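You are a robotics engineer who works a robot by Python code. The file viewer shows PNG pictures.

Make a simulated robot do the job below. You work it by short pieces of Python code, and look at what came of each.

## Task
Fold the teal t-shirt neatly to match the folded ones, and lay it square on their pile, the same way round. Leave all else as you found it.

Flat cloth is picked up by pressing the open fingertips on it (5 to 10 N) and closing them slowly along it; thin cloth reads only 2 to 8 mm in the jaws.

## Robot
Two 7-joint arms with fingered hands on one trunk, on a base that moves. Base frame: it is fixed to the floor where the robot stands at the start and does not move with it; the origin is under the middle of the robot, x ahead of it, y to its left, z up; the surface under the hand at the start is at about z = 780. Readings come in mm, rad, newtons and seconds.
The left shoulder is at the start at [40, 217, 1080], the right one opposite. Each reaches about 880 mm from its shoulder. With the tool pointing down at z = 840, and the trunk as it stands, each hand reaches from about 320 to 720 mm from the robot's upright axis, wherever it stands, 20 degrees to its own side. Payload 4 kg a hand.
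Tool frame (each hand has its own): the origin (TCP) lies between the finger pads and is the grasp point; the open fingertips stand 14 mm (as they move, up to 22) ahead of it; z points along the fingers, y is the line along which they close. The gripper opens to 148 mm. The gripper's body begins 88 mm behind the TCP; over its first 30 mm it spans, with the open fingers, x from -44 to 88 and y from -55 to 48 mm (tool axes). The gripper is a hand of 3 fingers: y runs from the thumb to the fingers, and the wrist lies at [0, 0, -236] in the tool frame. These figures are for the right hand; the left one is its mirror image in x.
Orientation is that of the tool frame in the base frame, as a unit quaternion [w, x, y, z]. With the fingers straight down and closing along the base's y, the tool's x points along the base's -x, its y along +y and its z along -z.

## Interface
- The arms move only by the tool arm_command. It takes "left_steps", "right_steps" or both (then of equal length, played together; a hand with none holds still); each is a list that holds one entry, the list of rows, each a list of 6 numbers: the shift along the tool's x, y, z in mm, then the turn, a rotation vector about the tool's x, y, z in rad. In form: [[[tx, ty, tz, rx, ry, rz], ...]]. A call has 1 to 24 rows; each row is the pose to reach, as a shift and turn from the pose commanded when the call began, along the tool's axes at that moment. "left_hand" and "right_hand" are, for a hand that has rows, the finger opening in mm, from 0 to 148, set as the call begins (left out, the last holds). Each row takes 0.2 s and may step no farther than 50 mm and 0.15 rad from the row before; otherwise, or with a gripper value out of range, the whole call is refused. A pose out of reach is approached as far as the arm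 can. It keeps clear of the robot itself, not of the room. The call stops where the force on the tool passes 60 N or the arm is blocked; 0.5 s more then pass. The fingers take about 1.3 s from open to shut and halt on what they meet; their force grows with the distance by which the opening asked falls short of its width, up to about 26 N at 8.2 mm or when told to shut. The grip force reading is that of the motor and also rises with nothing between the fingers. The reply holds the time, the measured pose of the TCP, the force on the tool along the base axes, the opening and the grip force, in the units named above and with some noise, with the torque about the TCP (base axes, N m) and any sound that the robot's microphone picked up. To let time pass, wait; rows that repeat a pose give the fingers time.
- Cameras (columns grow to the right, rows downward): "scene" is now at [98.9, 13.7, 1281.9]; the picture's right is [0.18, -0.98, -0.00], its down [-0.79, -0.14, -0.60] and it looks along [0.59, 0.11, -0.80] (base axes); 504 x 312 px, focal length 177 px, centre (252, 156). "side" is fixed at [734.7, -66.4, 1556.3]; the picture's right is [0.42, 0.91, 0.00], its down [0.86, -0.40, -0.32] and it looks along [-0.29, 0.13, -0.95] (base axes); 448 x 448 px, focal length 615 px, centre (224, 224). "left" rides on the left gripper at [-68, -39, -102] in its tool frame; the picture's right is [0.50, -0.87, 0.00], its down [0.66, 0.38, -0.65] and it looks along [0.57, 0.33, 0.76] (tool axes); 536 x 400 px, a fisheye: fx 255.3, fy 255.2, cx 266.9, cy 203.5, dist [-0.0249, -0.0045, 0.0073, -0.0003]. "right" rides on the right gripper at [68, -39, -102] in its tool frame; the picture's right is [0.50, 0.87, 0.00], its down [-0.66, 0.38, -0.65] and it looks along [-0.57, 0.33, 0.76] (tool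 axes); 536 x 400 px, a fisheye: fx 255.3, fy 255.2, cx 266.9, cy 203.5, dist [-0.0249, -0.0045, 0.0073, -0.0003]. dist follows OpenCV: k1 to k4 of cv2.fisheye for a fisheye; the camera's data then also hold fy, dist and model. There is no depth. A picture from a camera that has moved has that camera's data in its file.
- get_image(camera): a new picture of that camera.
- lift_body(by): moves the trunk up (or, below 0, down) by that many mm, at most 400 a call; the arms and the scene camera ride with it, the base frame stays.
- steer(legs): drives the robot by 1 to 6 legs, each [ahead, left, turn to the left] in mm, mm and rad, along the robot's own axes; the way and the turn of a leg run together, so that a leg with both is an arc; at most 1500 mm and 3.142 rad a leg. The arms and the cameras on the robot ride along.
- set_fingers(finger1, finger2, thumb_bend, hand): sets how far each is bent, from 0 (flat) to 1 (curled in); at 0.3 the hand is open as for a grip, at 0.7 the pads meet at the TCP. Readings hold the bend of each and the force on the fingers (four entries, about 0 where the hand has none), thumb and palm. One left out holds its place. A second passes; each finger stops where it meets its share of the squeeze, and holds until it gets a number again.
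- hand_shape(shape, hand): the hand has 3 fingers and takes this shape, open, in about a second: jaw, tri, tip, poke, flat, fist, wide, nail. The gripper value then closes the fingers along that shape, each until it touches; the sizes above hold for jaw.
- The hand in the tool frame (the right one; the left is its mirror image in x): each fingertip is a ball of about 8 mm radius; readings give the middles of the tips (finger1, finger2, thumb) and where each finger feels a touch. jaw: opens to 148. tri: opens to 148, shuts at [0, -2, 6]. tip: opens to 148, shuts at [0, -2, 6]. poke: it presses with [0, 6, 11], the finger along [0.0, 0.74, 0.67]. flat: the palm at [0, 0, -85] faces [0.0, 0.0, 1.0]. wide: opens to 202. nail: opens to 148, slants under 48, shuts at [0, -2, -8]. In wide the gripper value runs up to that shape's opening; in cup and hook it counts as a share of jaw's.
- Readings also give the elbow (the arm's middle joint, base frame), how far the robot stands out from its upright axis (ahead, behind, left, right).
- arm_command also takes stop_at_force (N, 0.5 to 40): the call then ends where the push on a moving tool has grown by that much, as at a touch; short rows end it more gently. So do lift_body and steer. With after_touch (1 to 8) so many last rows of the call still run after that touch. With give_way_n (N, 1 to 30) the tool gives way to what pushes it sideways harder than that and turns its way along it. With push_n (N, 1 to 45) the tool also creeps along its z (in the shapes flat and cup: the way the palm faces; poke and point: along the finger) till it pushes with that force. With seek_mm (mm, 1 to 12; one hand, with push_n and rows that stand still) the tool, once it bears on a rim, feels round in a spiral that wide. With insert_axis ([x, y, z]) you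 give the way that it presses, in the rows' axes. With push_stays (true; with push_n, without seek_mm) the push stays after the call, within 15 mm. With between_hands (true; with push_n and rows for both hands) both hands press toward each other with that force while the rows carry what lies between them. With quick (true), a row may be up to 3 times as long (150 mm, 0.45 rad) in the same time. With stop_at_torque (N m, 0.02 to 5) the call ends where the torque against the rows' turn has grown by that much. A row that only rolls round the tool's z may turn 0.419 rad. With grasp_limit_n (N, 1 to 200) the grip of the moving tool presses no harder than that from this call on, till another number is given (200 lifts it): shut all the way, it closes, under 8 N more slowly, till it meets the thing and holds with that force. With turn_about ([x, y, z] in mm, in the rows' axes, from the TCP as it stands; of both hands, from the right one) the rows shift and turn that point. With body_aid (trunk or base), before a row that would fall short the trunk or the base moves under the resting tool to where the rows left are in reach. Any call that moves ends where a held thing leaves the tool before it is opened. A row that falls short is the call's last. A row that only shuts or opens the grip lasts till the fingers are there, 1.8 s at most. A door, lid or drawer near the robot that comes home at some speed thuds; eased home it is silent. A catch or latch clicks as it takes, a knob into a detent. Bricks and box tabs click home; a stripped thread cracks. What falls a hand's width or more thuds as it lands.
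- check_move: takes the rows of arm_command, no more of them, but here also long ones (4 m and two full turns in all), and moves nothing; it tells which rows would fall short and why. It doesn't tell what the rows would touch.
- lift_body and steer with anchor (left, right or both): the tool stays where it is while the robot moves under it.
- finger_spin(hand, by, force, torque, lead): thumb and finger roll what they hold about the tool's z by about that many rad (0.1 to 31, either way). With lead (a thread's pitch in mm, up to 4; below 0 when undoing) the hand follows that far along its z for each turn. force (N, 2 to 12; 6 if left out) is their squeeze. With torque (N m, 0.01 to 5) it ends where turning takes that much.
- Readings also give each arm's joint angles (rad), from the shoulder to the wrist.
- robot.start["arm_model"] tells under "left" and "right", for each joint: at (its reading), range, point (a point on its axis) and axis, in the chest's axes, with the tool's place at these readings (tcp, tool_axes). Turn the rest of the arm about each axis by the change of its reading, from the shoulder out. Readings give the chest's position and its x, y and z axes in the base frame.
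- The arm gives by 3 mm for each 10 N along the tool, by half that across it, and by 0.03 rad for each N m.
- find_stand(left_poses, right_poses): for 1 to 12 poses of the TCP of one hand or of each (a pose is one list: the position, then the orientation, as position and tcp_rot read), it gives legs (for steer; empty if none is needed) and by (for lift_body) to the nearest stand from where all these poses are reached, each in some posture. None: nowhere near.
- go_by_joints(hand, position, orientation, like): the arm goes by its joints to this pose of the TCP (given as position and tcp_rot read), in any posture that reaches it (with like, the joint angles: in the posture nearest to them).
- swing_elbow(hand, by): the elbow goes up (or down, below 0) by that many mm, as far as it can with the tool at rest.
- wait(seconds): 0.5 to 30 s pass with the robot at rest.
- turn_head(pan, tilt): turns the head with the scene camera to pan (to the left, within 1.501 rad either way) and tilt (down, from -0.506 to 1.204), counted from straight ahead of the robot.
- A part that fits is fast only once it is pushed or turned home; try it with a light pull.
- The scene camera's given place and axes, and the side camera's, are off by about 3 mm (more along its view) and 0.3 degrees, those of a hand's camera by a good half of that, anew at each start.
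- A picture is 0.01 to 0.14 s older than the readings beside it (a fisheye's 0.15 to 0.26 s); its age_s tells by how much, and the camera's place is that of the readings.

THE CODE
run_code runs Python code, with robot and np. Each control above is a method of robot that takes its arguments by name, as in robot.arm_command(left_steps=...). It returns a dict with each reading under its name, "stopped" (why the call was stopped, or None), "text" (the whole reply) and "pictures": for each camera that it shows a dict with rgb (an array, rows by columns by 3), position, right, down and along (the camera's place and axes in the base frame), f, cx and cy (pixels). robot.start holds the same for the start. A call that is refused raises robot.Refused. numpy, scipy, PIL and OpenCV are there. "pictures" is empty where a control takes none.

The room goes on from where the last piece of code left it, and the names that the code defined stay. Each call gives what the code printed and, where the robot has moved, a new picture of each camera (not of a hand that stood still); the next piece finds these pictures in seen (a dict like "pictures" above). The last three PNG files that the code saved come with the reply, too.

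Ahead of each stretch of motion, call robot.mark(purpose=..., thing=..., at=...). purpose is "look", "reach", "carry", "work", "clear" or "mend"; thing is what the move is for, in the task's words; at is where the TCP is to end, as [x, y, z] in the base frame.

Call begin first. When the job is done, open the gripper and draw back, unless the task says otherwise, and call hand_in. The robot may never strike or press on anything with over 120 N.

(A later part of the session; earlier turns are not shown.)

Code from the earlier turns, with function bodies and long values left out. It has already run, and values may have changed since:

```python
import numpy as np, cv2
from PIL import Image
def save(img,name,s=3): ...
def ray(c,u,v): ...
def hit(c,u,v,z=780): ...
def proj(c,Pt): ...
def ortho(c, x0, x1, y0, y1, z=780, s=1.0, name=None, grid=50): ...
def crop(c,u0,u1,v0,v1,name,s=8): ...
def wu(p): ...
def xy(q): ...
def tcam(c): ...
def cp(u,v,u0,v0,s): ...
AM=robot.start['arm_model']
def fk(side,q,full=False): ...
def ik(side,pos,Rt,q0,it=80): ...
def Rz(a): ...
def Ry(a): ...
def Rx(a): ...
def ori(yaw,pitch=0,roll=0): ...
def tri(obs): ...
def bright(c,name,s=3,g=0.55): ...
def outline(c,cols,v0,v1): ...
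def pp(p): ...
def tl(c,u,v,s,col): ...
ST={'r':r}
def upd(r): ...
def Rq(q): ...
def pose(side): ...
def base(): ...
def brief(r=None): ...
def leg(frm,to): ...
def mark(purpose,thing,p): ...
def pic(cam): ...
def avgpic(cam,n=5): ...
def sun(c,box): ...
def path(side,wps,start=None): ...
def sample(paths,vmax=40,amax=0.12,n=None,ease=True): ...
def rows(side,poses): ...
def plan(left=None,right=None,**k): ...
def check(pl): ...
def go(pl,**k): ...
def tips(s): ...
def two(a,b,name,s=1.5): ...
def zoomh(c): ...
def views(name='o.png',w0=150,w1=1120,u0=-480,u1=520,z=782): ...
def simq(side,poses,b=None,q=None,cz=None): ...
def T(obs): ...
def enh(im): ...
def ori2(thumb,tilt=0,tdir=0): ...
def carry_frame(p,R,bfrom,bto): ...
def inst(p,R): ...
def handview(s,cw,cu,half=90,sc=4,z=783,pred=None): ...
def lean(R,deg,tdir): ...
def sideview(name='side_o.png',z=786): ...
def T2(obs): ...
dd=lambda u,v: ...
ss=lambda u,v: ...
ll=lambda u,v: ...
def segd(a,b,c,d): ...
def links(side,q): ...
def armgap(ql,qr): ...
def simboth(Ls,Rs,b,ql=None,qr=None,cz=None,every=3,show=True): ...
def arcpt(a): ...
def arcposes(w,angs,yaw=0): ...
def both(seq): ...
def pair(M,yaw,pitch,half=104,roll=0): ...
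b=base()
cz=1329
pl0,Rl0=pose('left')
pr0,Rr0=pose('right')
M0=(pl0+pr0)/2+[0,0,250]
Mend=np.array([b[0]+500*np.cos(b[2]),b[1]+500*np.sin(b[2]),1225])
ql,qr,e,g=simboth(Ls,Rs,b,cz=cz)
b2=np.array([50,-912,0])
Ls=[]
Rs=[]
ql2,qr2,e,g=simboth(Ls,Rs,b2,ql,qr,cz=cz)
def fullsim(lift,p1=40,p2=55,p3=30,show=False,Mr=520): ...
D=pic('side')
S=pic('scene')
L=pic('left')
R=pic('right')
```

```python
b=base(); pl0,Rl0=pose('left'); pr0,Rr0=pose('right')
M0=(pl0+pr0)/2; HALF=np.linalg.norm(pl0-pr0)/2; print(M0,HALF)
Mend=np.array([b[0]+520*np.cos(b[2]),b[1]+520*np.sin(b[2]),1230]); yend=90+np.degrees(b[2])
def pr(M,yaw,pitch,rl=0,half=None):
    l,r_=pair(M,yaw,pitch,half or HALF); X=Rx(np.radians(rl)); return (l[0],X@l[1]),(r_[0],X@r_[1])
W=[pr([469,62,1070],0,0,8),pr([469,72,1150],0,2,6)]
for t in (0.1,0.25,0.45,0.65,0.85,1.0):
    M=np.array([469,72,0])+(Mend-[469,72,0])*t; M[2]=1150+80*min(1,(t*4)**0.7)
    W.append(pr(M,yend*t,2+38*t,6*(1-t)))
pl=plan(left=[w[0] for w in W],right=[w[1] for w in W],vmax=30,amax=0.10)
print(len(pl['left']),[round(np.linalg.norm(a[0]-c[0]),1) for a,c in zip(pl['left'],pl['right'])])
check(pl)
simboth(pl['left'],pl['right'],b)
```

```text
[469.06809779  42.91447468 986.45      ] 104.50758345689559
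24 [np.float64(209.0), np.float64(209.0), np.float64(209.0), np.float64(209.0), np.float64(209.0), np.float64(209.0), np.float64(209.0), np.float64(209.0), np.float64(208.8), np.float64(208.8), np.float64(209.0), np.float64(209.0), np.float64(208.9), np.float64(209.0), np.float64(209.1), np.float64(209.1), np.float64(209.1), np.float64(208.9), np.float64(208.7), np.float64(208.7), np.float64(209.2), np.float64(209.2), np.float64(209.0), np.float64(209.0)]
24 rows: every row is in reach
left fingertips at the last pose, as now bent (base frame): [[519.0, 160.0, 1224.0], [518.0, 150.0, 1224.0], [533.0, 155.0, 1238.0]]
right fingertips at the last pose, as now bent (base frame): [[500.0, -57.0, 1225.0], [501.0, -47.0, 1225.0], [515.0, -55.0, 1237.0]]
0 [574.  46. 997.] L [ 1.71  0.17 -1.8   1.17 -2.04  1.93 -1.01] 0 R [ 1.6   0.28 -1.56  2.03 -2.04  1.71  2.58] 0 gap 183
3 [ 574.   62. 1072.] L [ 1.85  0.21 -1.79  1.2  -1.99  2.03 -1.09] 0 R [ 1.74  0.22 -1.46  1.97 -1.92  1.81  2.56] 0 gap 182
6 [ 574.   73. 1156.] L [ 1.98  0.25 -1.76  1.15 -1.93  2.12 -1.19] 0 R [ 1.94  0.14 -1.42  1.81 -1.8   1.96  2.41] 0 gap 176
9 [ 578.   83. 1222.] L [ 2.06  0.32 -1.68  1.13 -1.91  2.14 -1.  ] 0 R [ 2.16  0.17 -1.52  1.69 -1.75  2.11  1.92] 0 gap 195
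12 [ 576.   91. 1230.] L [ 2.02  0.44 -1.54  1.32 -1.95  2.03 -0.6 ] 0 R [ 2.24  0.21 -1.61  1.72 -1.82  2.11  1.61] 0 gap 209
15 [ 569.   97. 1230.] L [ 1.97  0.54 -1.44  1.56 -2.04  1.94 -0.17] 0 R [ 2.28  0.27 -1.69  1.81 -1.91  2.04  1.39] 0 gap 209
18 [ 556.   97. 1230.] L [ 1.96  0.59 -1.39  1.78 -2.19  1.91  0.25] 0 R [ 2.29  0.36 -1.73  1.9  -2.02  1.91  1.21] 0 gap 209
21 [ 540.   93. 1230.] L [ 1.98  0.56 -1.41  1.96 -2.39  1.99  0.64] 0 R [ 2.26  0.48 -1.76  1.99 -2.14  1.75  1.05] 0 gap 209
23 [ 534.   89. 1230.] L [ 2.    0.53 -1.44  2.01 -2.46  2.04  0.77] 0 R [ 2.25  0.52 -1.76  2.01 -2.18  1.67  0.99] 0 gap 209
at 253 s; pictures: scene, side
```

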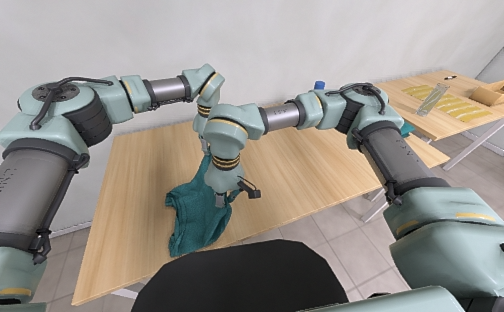

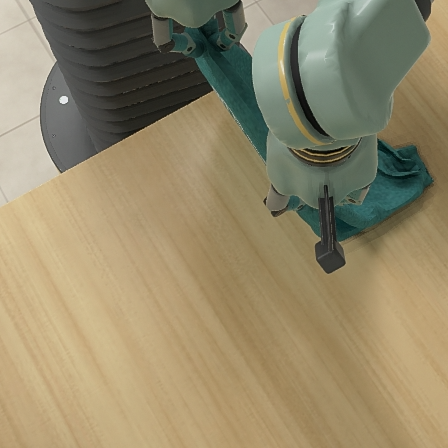

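```python
mark('carry','folded teal t-shirt',W[-1][0][0])
r=go(pl)
D=pic('side'); S=pic('scene'); L=pic('left'); R=pic('right')
save(D['rgb'],'a.png',2); save(S['rgb'],'b.png',2)
save(np.hstack([L['rgb'],R['rgb']]),'c.png',1.5)
```

```text
t 259.2 stopped None base [ 3.437 96.459 -0.212] chest z 1211.3
  left [ 531.1   89.3 1229.9] zax [ 0.63 -0.14 -0.76] F [0.3, -1.8, -1.3] w 2.4 g 18.1 ff [0.1, 0.0, 0.0, 0.1, 0.0, 0.0] q [ 2.03  0.54 -1.44  2.04 -2.45  2.05  0.78]
  right [ 488.8 -117.1 1230.7] zax [ 0.63 -0.13 -0.76] F [-0.1, 0.4, -1.4] w 4.3 g 18.5 ff [0.0, 0.1, 0.0, 0.0, 0.0, 0.0] q [ 2.26  0.53 -1.75  2.03 -2.18  1.69  1.01]
  >> ["left joints allow a turn about the tool's z of: [4.189, -2.443]", "right joints allow a turn about the tool's z of: [2.443, -4.189]"]
at 260 s; pictures: scene, right, left, side, a.png, b.png, c.png
```

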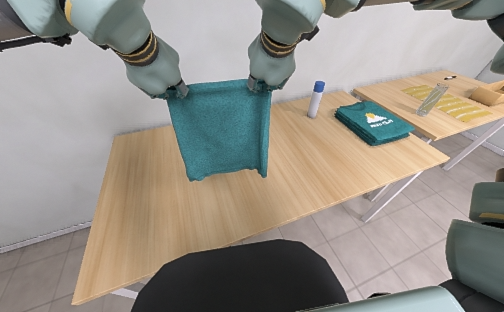

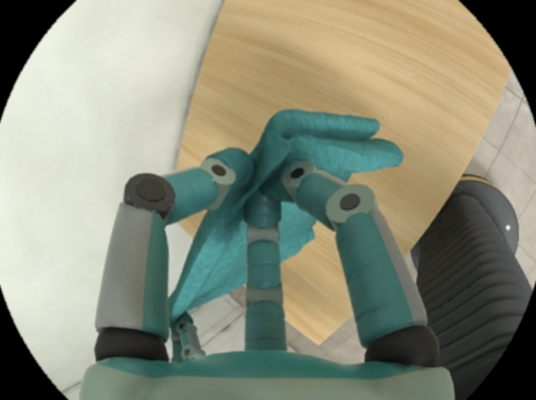

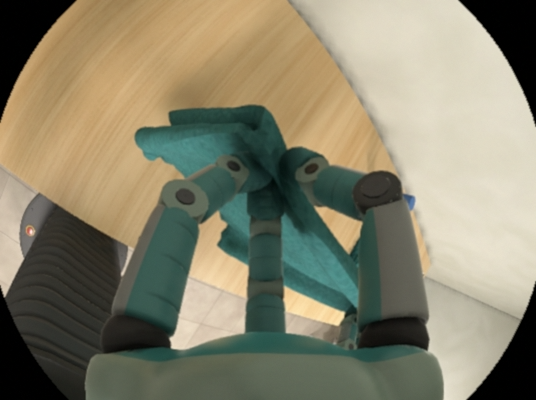

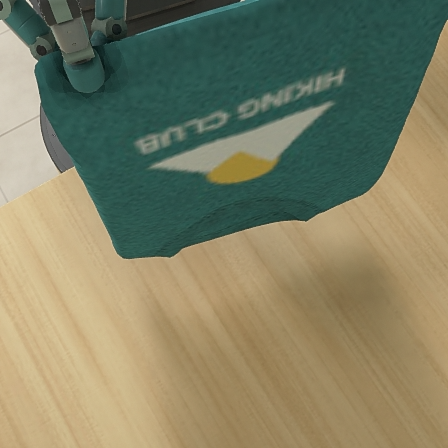

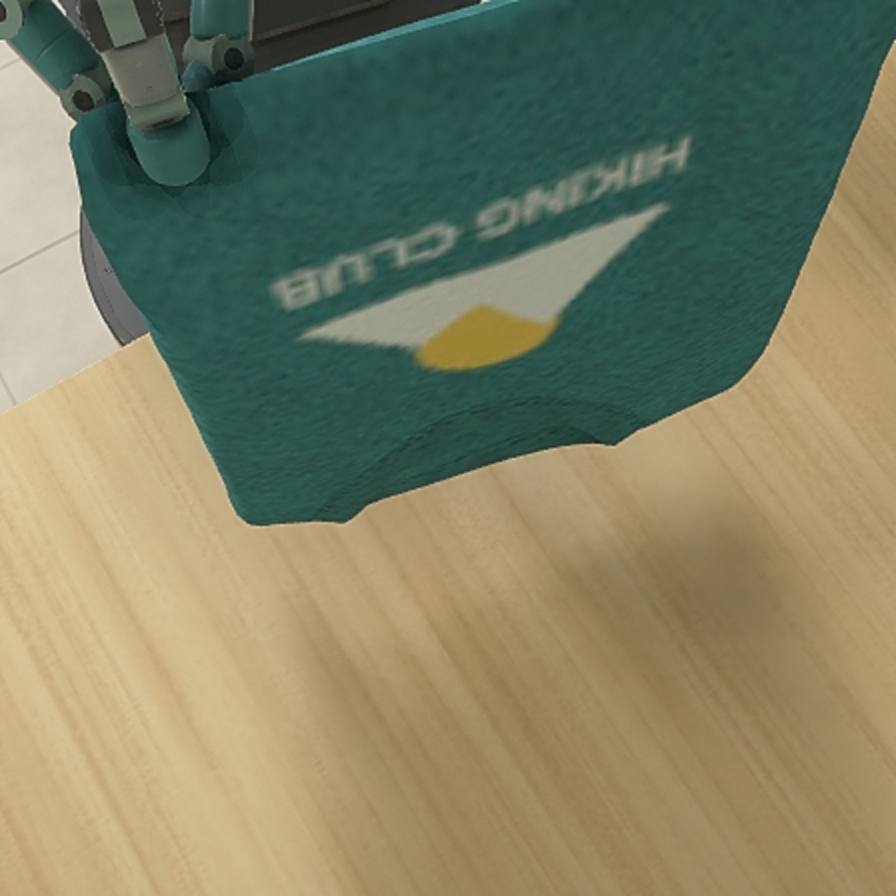

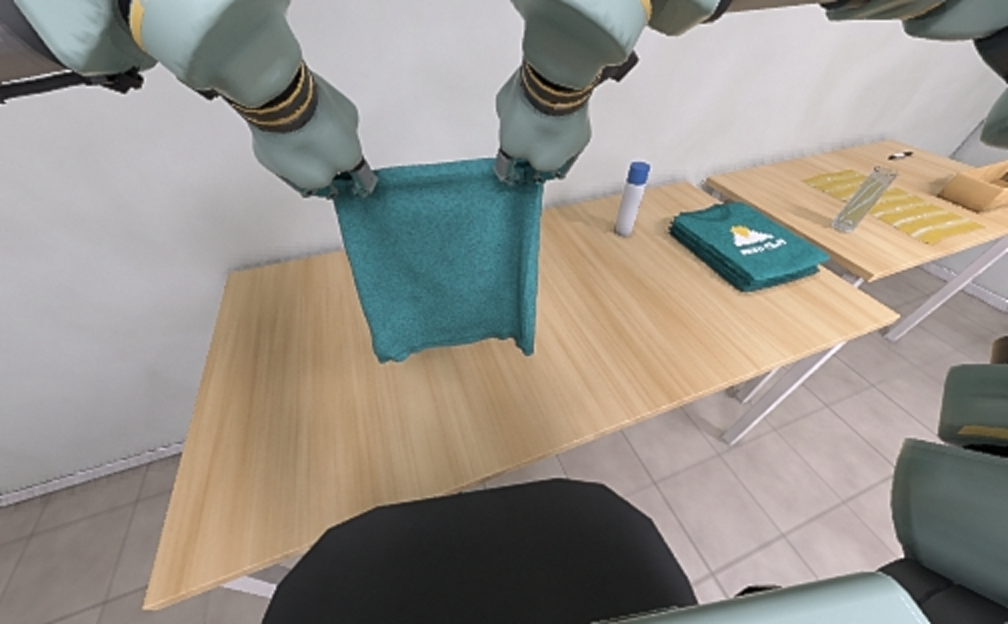

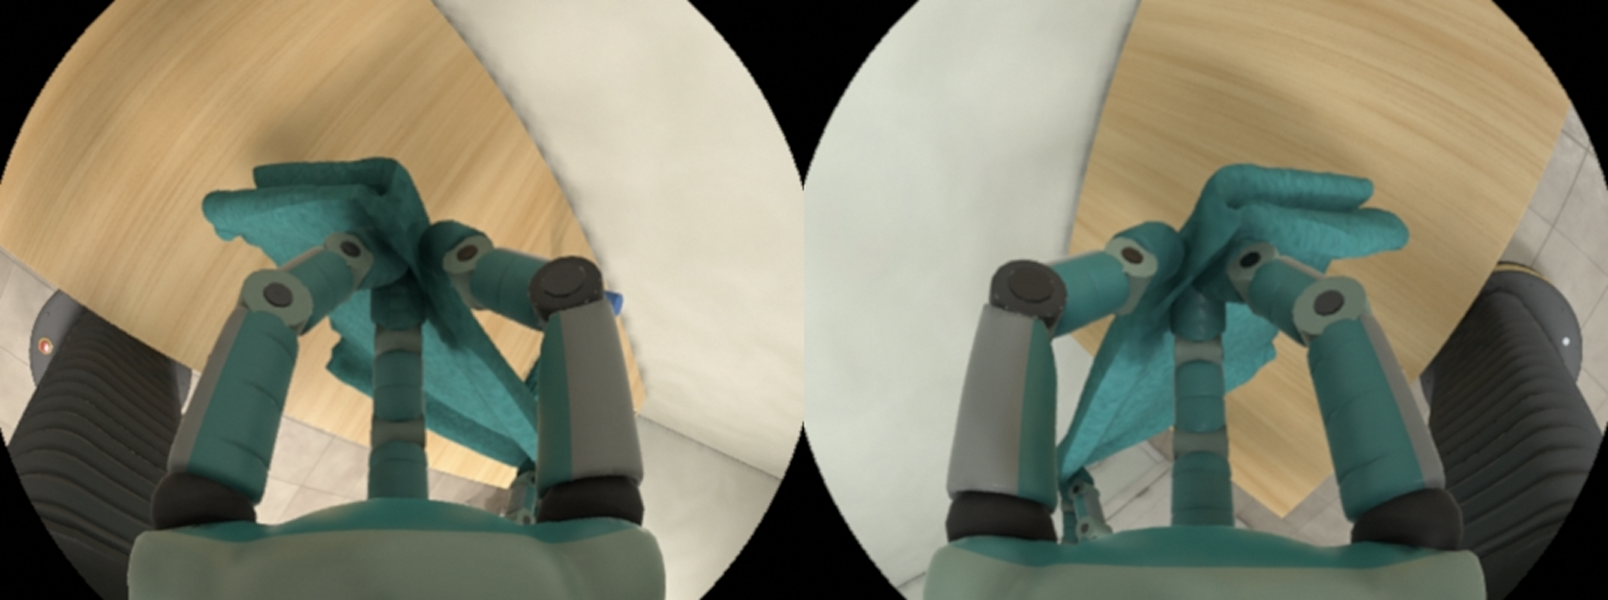

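```python
S=avgpic('scene',4); D=avgpic('side',4); L=avgpic('left',3); R=avgpic('right',3)
H0=dict(S=S,D=D,L=L,R=R,pl=pose('left'),pr=pose('right'),b=base())
def cr(c,x0,x1,y0,y1,s,name=None,step=10,gam=0.8):
    im=np.asarray(c['rgb'],dtype=np.float32)
    M=np.array([[s,0,-x0*s],[0,s,-y0*s]],dtype=np.float32)
    o=cv2.warpAffine(im,M,(int((x1-x0)*s),int((y1-y0)*s)),flags=cv2.INTER_CUBIC)
    o=np.ascontiguousarray((255*(np.clip(o,0,255)/255)**gam).astype(np.uint8))
    for x in range(int(np.ceil(x0/step)*step),int(x1),step):
        q=int((x-x0)*s); cv2.line(o,(q,0),(q,6),(255,0,0),1); cv2.putText(o,str(x),(q+2,16),cv2.FONT_HERSHEY_SIMPLEX,0.35,(255,0,0),1)
    for y in range(int(np.ceil(y0/step)*step),int(y1),step):
        q=int((y-y0)*s); cv2.line(o,(0,q),(6,q),(255,0,0),1); cv2.putText(o,str(y),(8,q+4),cv2.FONT_HERSHEY_SIMPLEX,0.35,(255,0,0),1)
    if name: Image.fromarray(o).save(name)
    return o
cr(S,150,300,60,200,7,'a.png')
cr(L,120,380,80,330,4,'b.png',20); cr(R,160,420,80,330,4,'c.png',20)
```

```text
at 260 s; pictures: a.png, b.png, c.png
```

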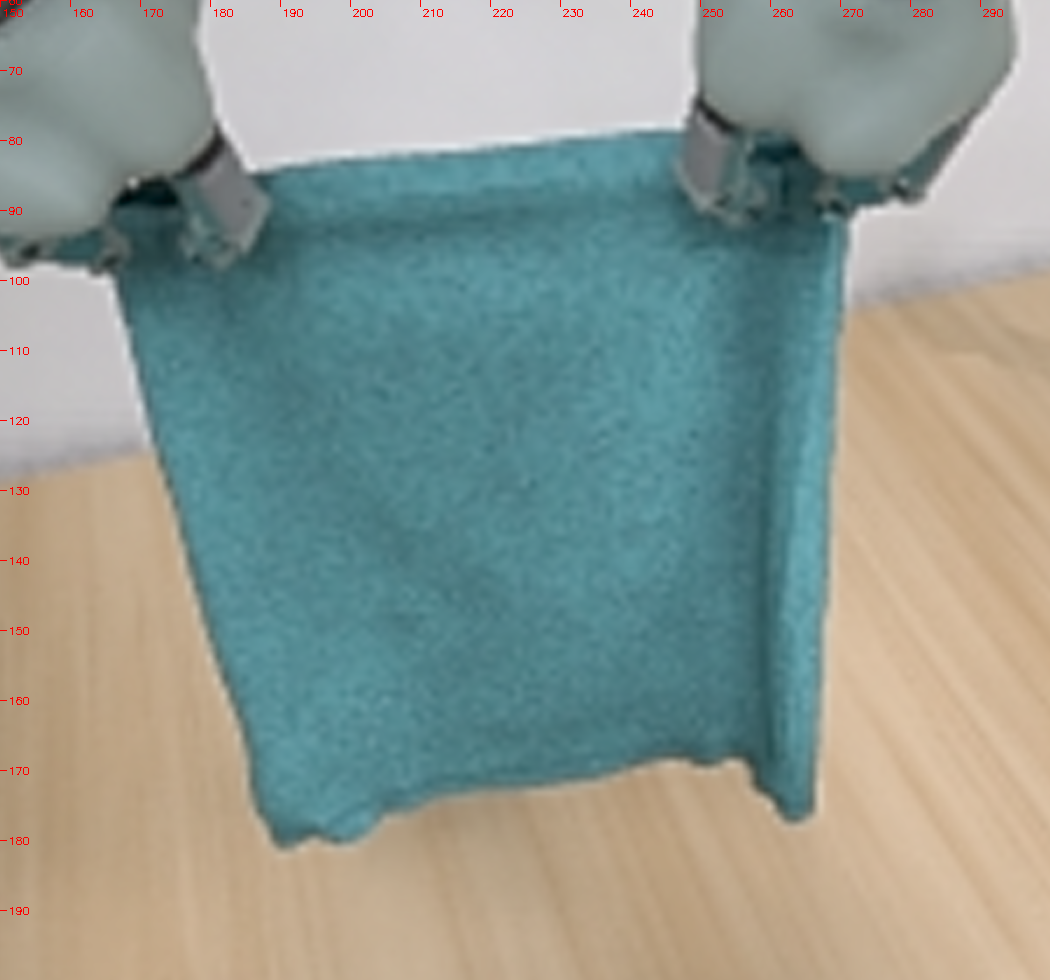

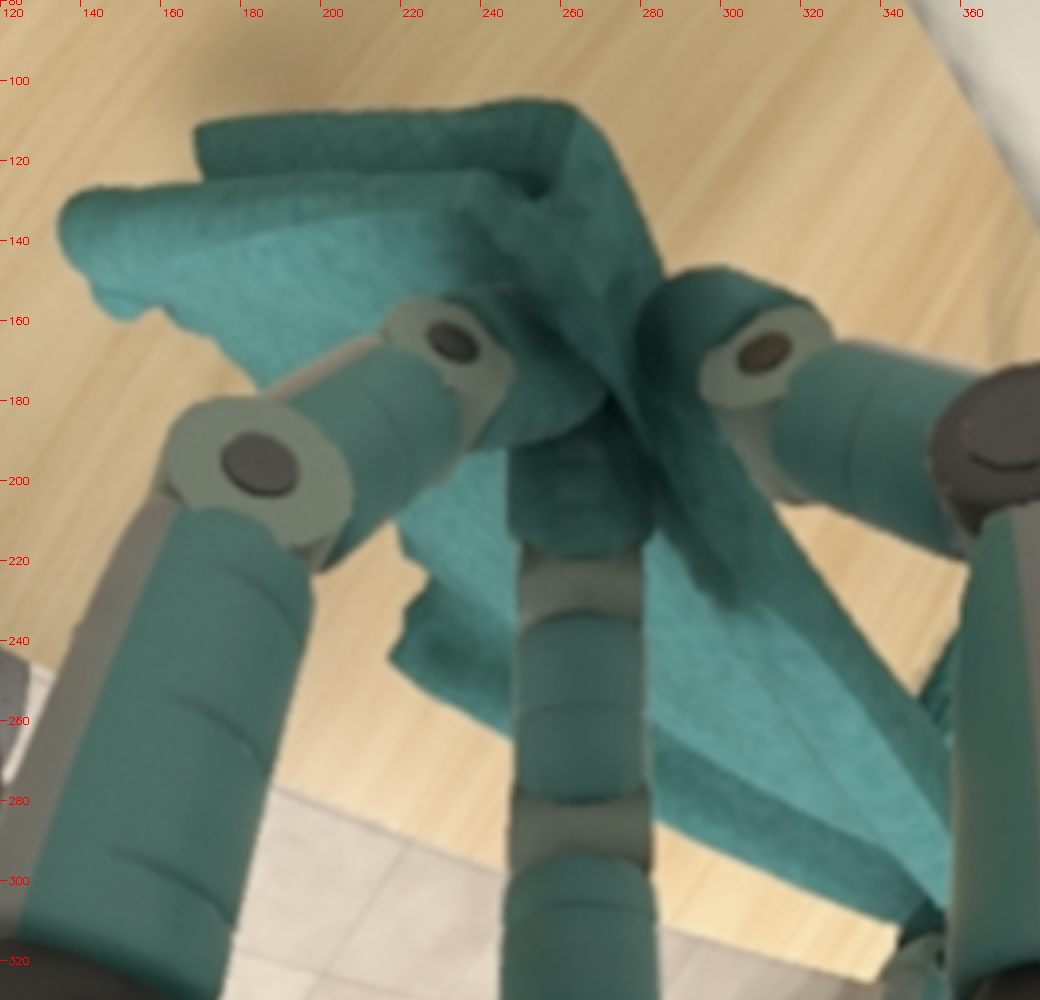

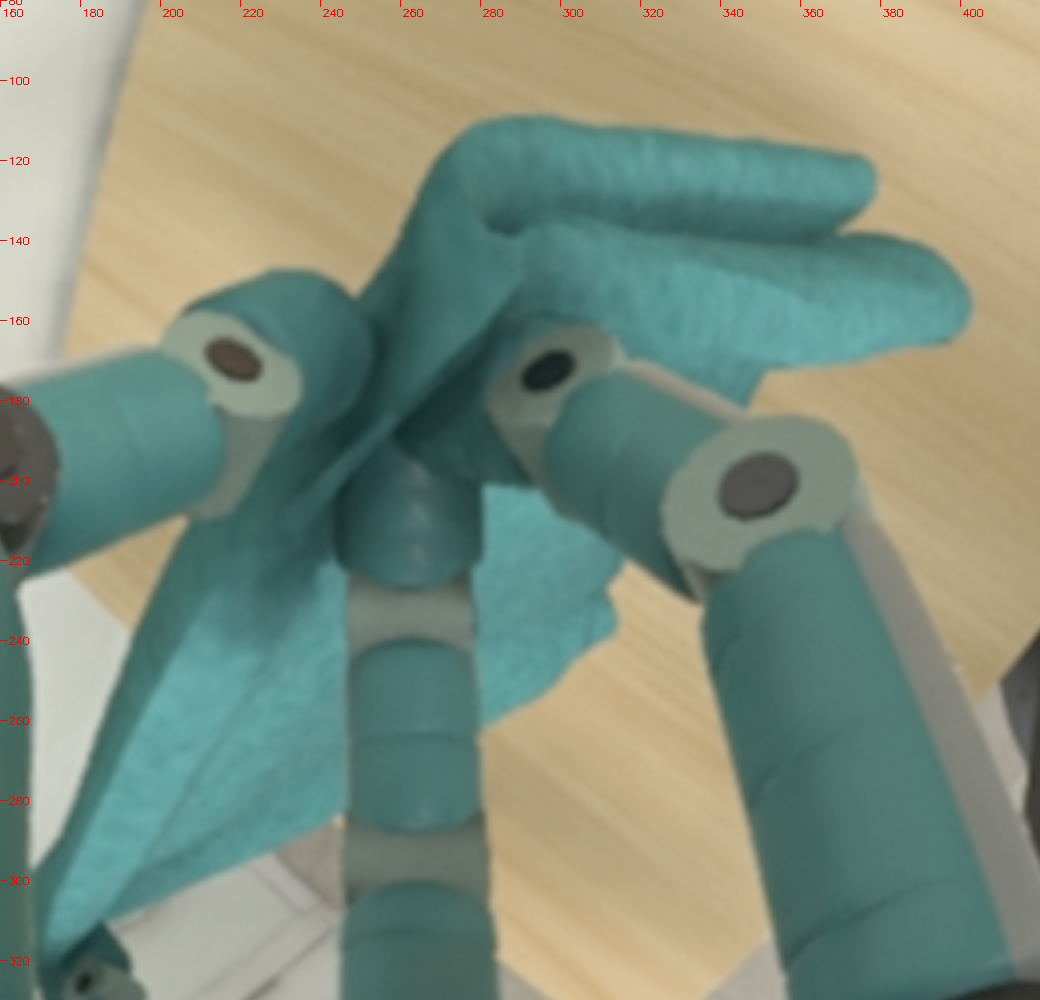

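```python
pl0,_=pose('left'); pr0,_=pose('right'); M=(pl0+pr0)/2; b=base()
def rel(X): return (Rz(-b[2])@(np.array(X)-M)).round(0)
for n,o in [('hemR',[(S,263.5,177),(R,398,157),(L,218,243)]),('hemL',[(S,190,181),(L,140,140),(R,313,237)]),
            ('shR',[(R,377,124),(D,122,258)]),('shL',[(L,169,113),(D,371,190)])]:
    X,res=T2(o); print(n,X,rel(X),res)
print(rel(pl0),rel(pr0))
# print centre on plane through hands
def planehit(c,u,v,off):
    c2=tcam(c); d=wu(ray(c,u,v)); n=Rz(b[2])@np.array([1.,0,0]); p=np.array(c2['position'])
    t=((M+off*n-p)@n)/(d@n); return p+t*d
for off in (10,20,30):
    print(off,[rel(planehit(D,u,v,off)) for u,v in [(149,168),(334,103),(243,168),(173,260),(307,221),(122,258),(371,190),(37,66)]])
cr(S,330,500,130,240,6,'a.png')
for u,v in [(364,221),(444,169)]: print(wu(hit(S,u,v,0)))
```

```text
hemR [ 450. -118.  908.] [ -37. -114. -322.] [[0.6, 1.0], [-0.9, 2.4], [2.6, -0.7]]
hemL [524. 122. 897.] [ -15.  136. -333.] [[4.5, 2.3], [-0.9, 0.1], [-7.8, 3.0]]
shR [ 508. -155.  906.] [  28. -138. -324.] [[0.7, -2.0], [2.6, -2.0]]
shL [589. 113. 918.] [  51.  141. -312.] [[0.2, -1.9], [-2.7, -0.9]]
[ -1. 105.  -0.] [   1. -105.    0.]
10 [array([  10.,  -86., -165.]), array([  10.,   87., -157.]), array([  10.,    3., -234.]), array([  10.,  -89., -464.]), array([  10.,  109., -502.]), array([  10., -146., -383.]), array([  10.,  198., -460.]), array([  10., -132.,   17.])]
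20 [array([  20.,  -86., -143.]), array([  20.,   79., -136.]), array([  20.,   -1., -209.]), array([  20.,  -89., -429.]), array([  20.,  100., -465.]), array([  20., -144., -352.]), array([  20.,  185., -425.]), array([  20., -131.,   30.])]
30 [array([  30.,  -87., -122.]), array([  30.,   71., -114.]), array([  30.,   -6., -185.]), array([  30.,  -90., -394.]), array([  30.,   91., -428.]), array([  30., -142., -320.]), array([  30.,  172., -390.]), array([  30., -129.,   44.])]
[  364.76158689 -1029.16302964     0.        ]
[  505.77717486 -2239.98889102     0.        ]
at 260 s; pictures: a.png
```

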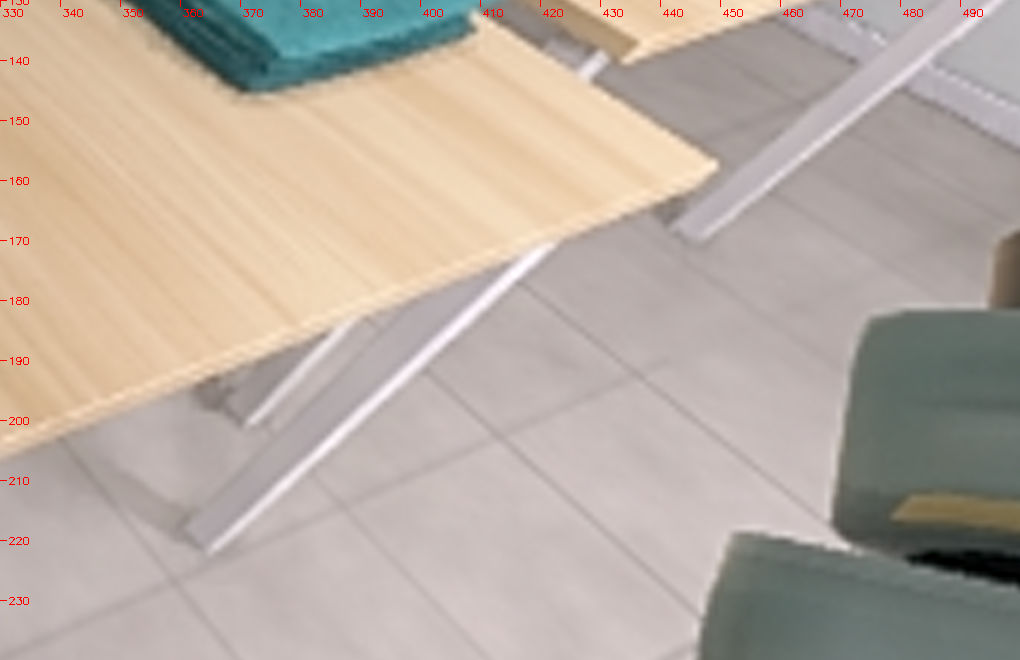

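```python
b=base(); tgt=np.array([50,-912,0.0])
lg=np.array(leg(b,tgt)); print(lg)
mark('carry','folded teal t-shirt',[570,-808,1230])
r=upd(robot.steer(legs=[[float(x) for x in lg*0.55]])); brief()
S1=avgpic('scene',6); R1=avgpic('right',4); L1=avgpic('left',4)
save(S1['rgb'],'a.png',2)
ortho(tcam(S1),440,940,-1160,-660,z=838,s=2,name='b.png')
save(np.hstack([L1['rgb'],R1['rgb']]),'c.png',1.5)
```

```text
[ 1.53284835e+02 -9.99743799e+02  2.12000000e-01]
t 263.5 stopped None base [-4.21000e-01 -4.75093e+02 -1.03000e-01] chest z 1211.6
  left [ 526.1 -415.4 1230. ] zax [ 0.64 -0.06 -0.77] F [0.0, -1.5, -1.8] w 2.4 g 18.2 ff [0.0, 0.0, 0.1, 0.0, 0.0, 0.1] q [ 2.03  0.54 -1.44  2.04 -2.45  2.05  0.79]
  right [ 506.4 -625.5 1231.9] zax [ 0.64 -0.06 -0.77] F [-0.2, 1.1, -0.7] w 4.3 g 18.3 ff [0.1, 0.0, 0.0, 0.1, 0.1, 0.0] q [ 2.26  0.53 -1.75  2.03 -2.17  1.68  1.  ]
at 265 s; pictures: scene, right, left, side, a.png, b.png, c.png
```

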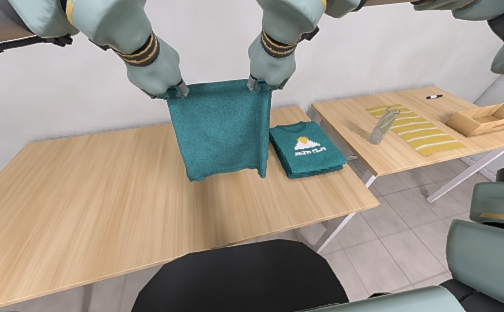

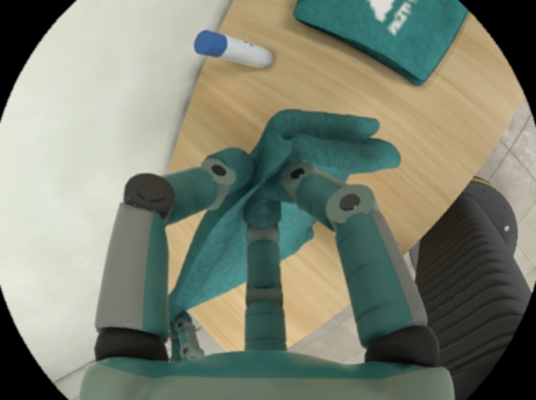

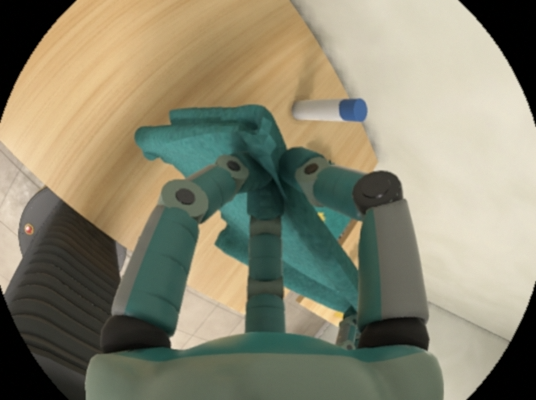

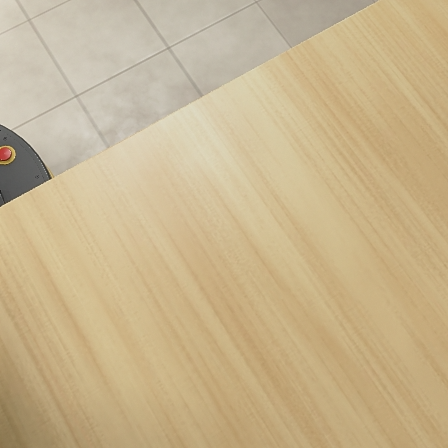

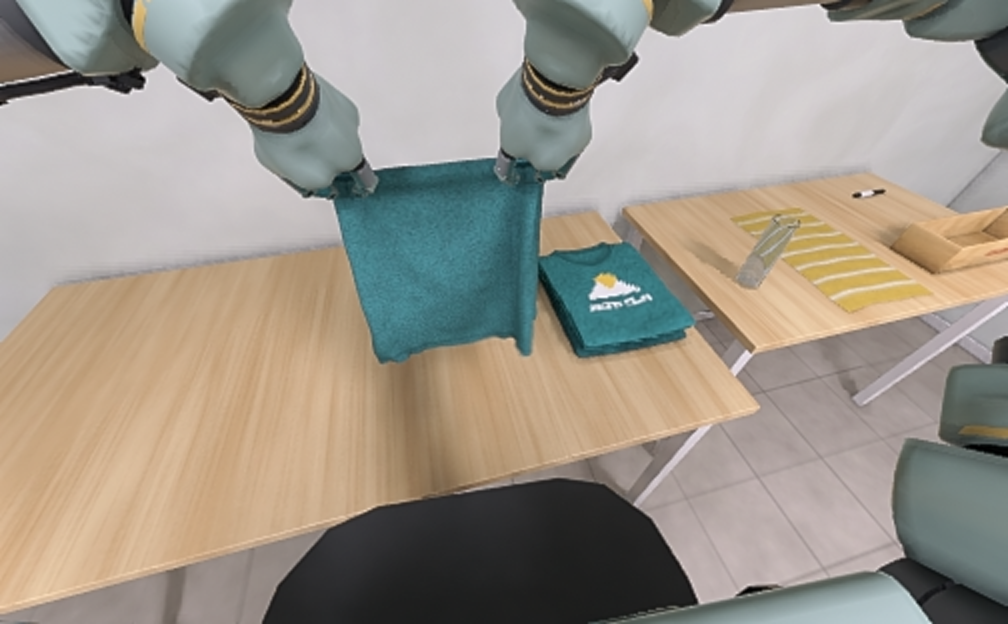

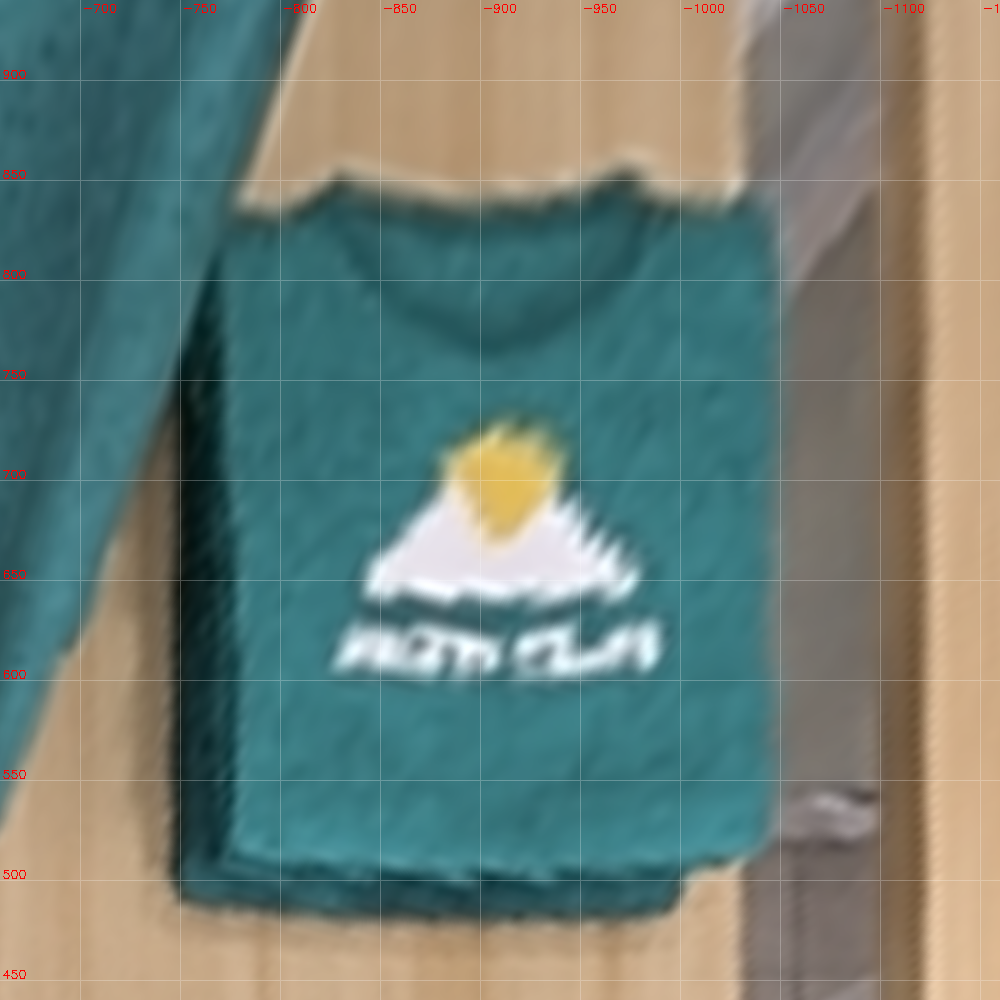

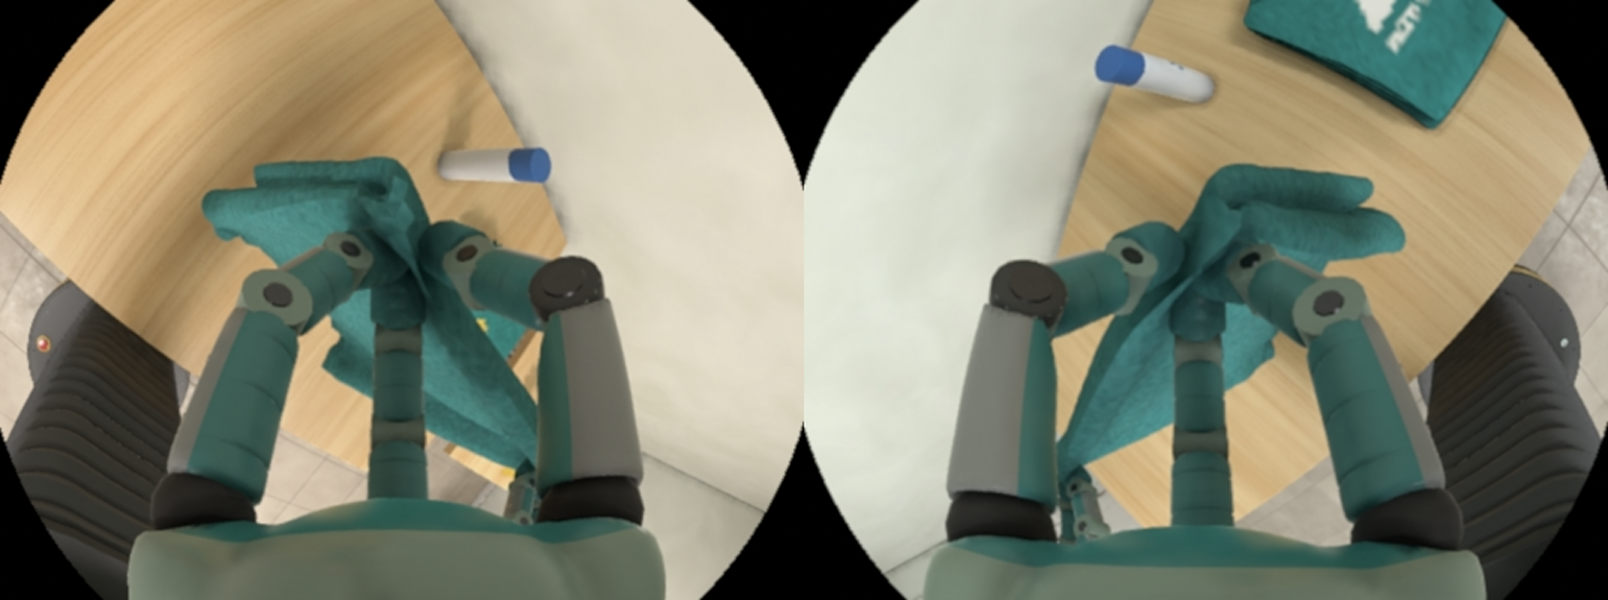

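```python
a=ortho(tcam(R1),440,940,-1160,-660,z=838,s=2,name='b.png')
b=base(); tgt=np.array([50,-910,0.0])
lg=np.array(leg(b,tgt)); print(lg)
mark('carry','folded teal t-shirt',[570,-806,1230])
r=upd(robot.steer(legs=[[float(x) for x in lg]])); brief()
S2=avgpic('scene',6); R2=avgpic('right',4); L2=avgpic('left',4)
ortho(tcam(S2),300,940,-1210,-610,z=838,s=1.6,name='a.png')
save(np.hstack([L2['rgb'],R2['rgb']]),'c.png',1.5)
```

```text
[ 7.27738131e+01 -4.31925357e+02  1.03000000e-01]
t 268.2 stopped None base [ 4.76030e+01 -8.92338e+02 -2.00000e-03] chest z 1212.0
  left [ 569.4 -783.5 1230.9] zax [ 0.64  0.   -0.77] F [0.1, -1.0, -0.5] w 2.4 g 18.3 ff [0.0, 0.1, 0.1, 0.1, 0.1, 0.0] q [ 2.03  0.54 -1.44  2.04 -2.45  2.05  0.79]
  right [ 572.2 -995.6 1231.3] zax [ 0.64  0.   -0.76] F [-1.2, 1.5, -0.3] w 4.3 g 17.7 ff [0.1, 0.0, 0.0, 0.0, 0.0, 0.0] q [ 2.26  0.53 -1.75  2.03 -2.17  1.69  1.  ]
at 270 s; pictures: scene, right, left, side, b.png, a.png, c.png
```

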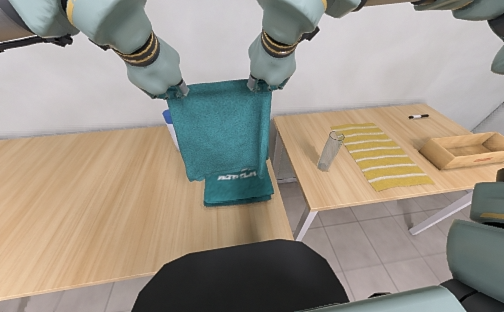

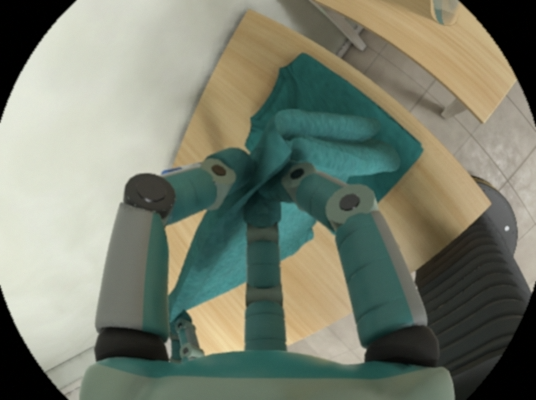

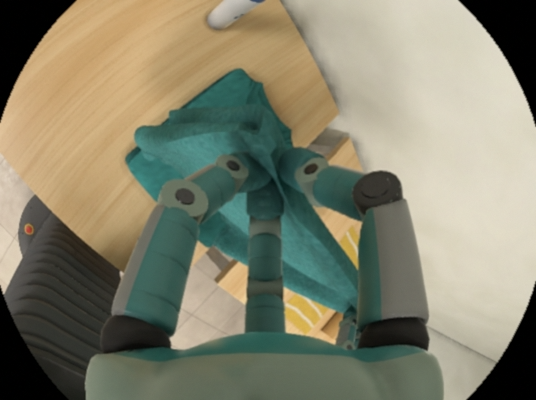

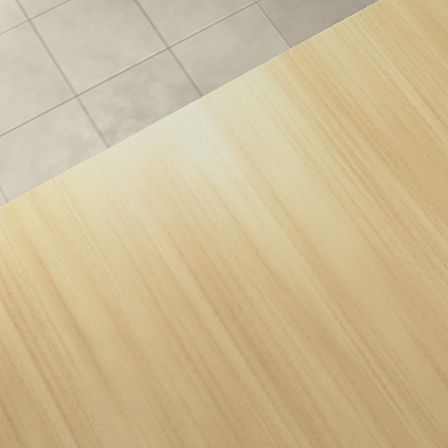

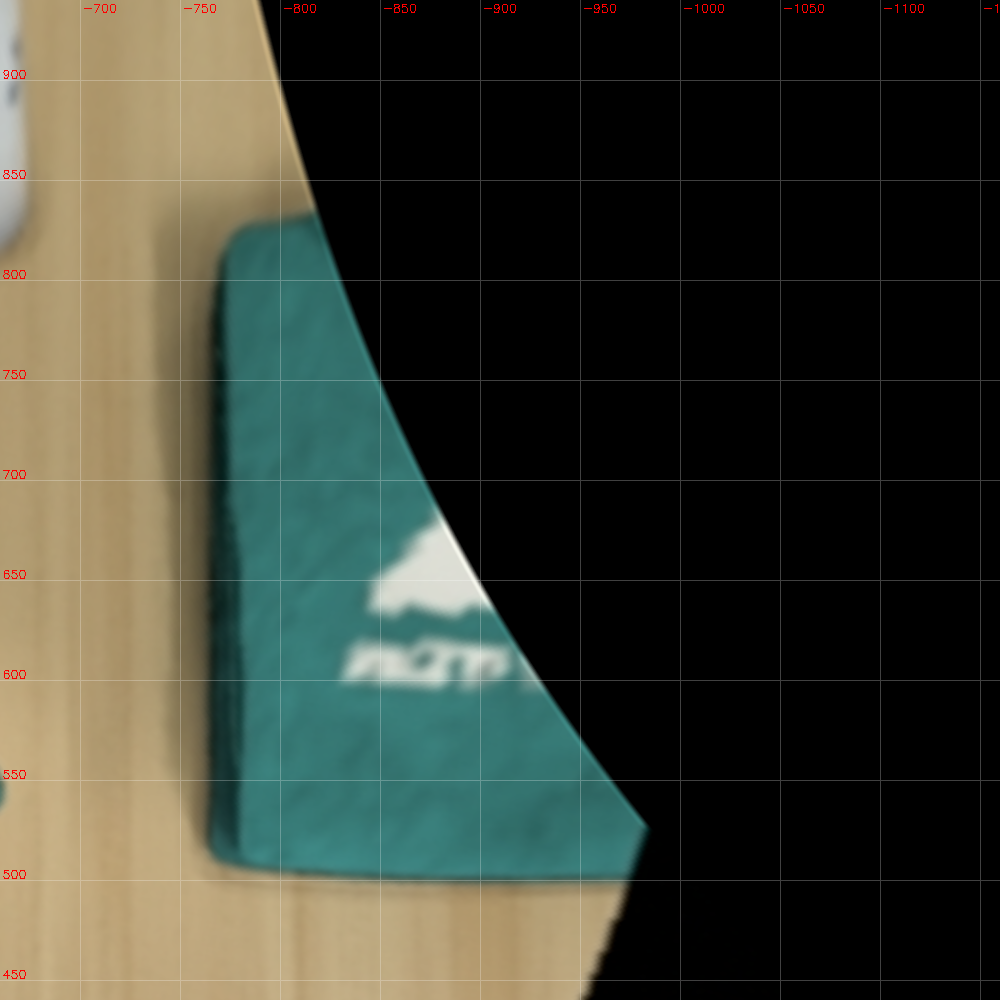

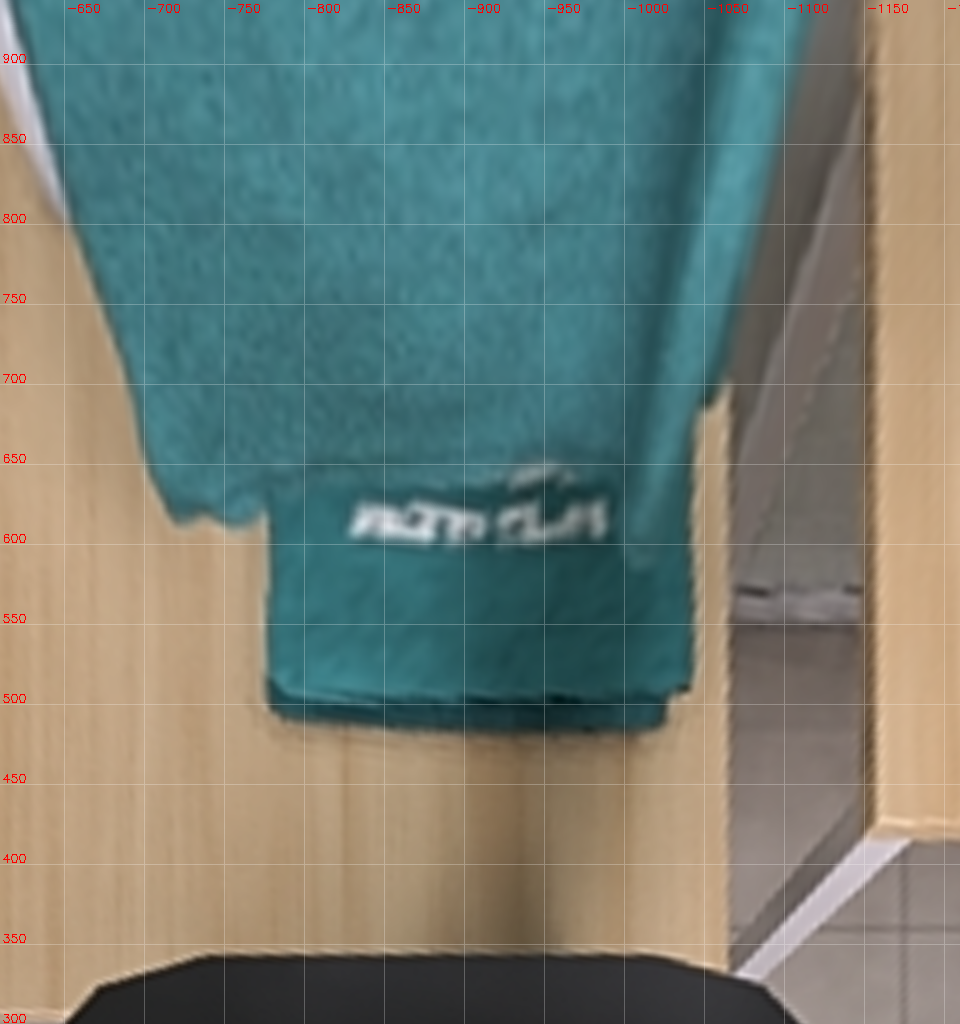

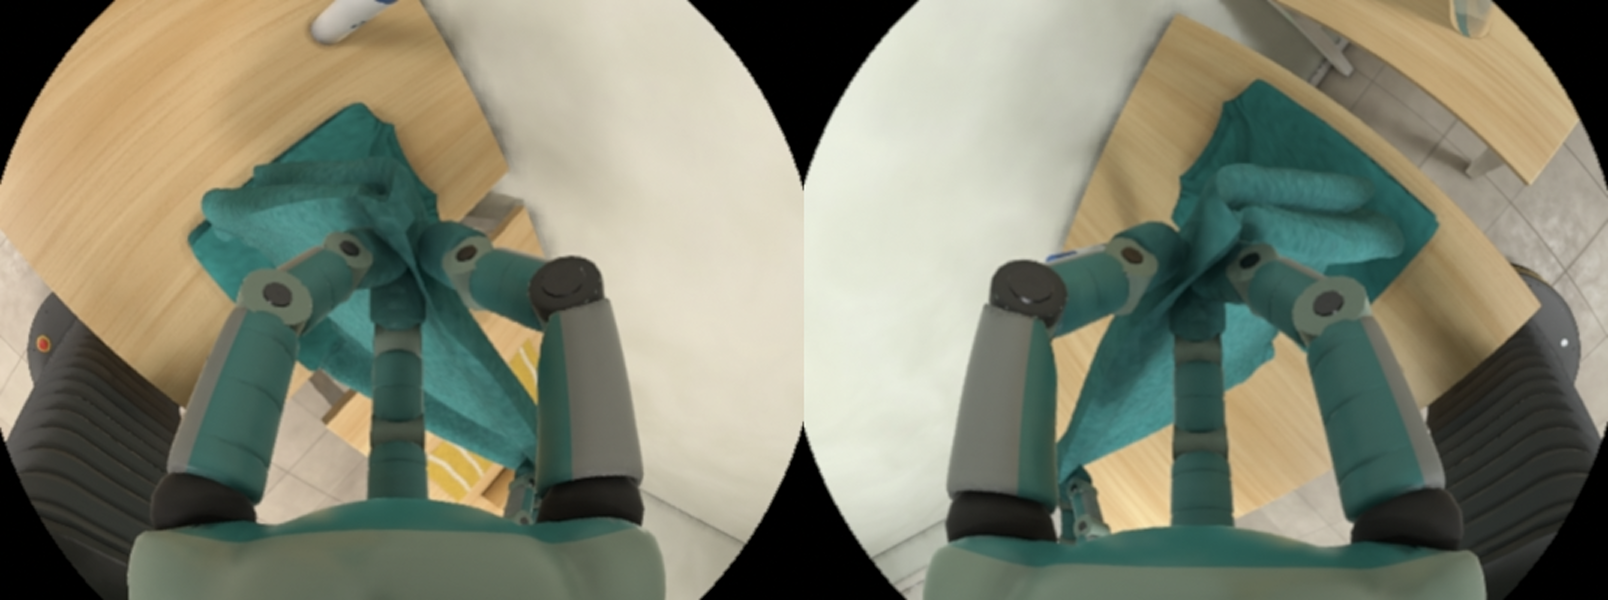

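```python
a=ortho(tcam(L2),460,900,-1090,-730,z=838,s=2); c=ortho(tcam(R2),460,900,-1090,-730,z=838,s=2)
Image.fromarray(np.hstack([a,c])).save('a.png')
Image.fromarray(np.hstack([cr(L2,110,320,55,200,4,None,20),cr(R2,230,440,40,185,4,None,20)])).save('b.png')
cr(S1,260,360,110,190,10,'c.png')
```

```text
at 270 s; pictures: a.png, b.png, c.png
```

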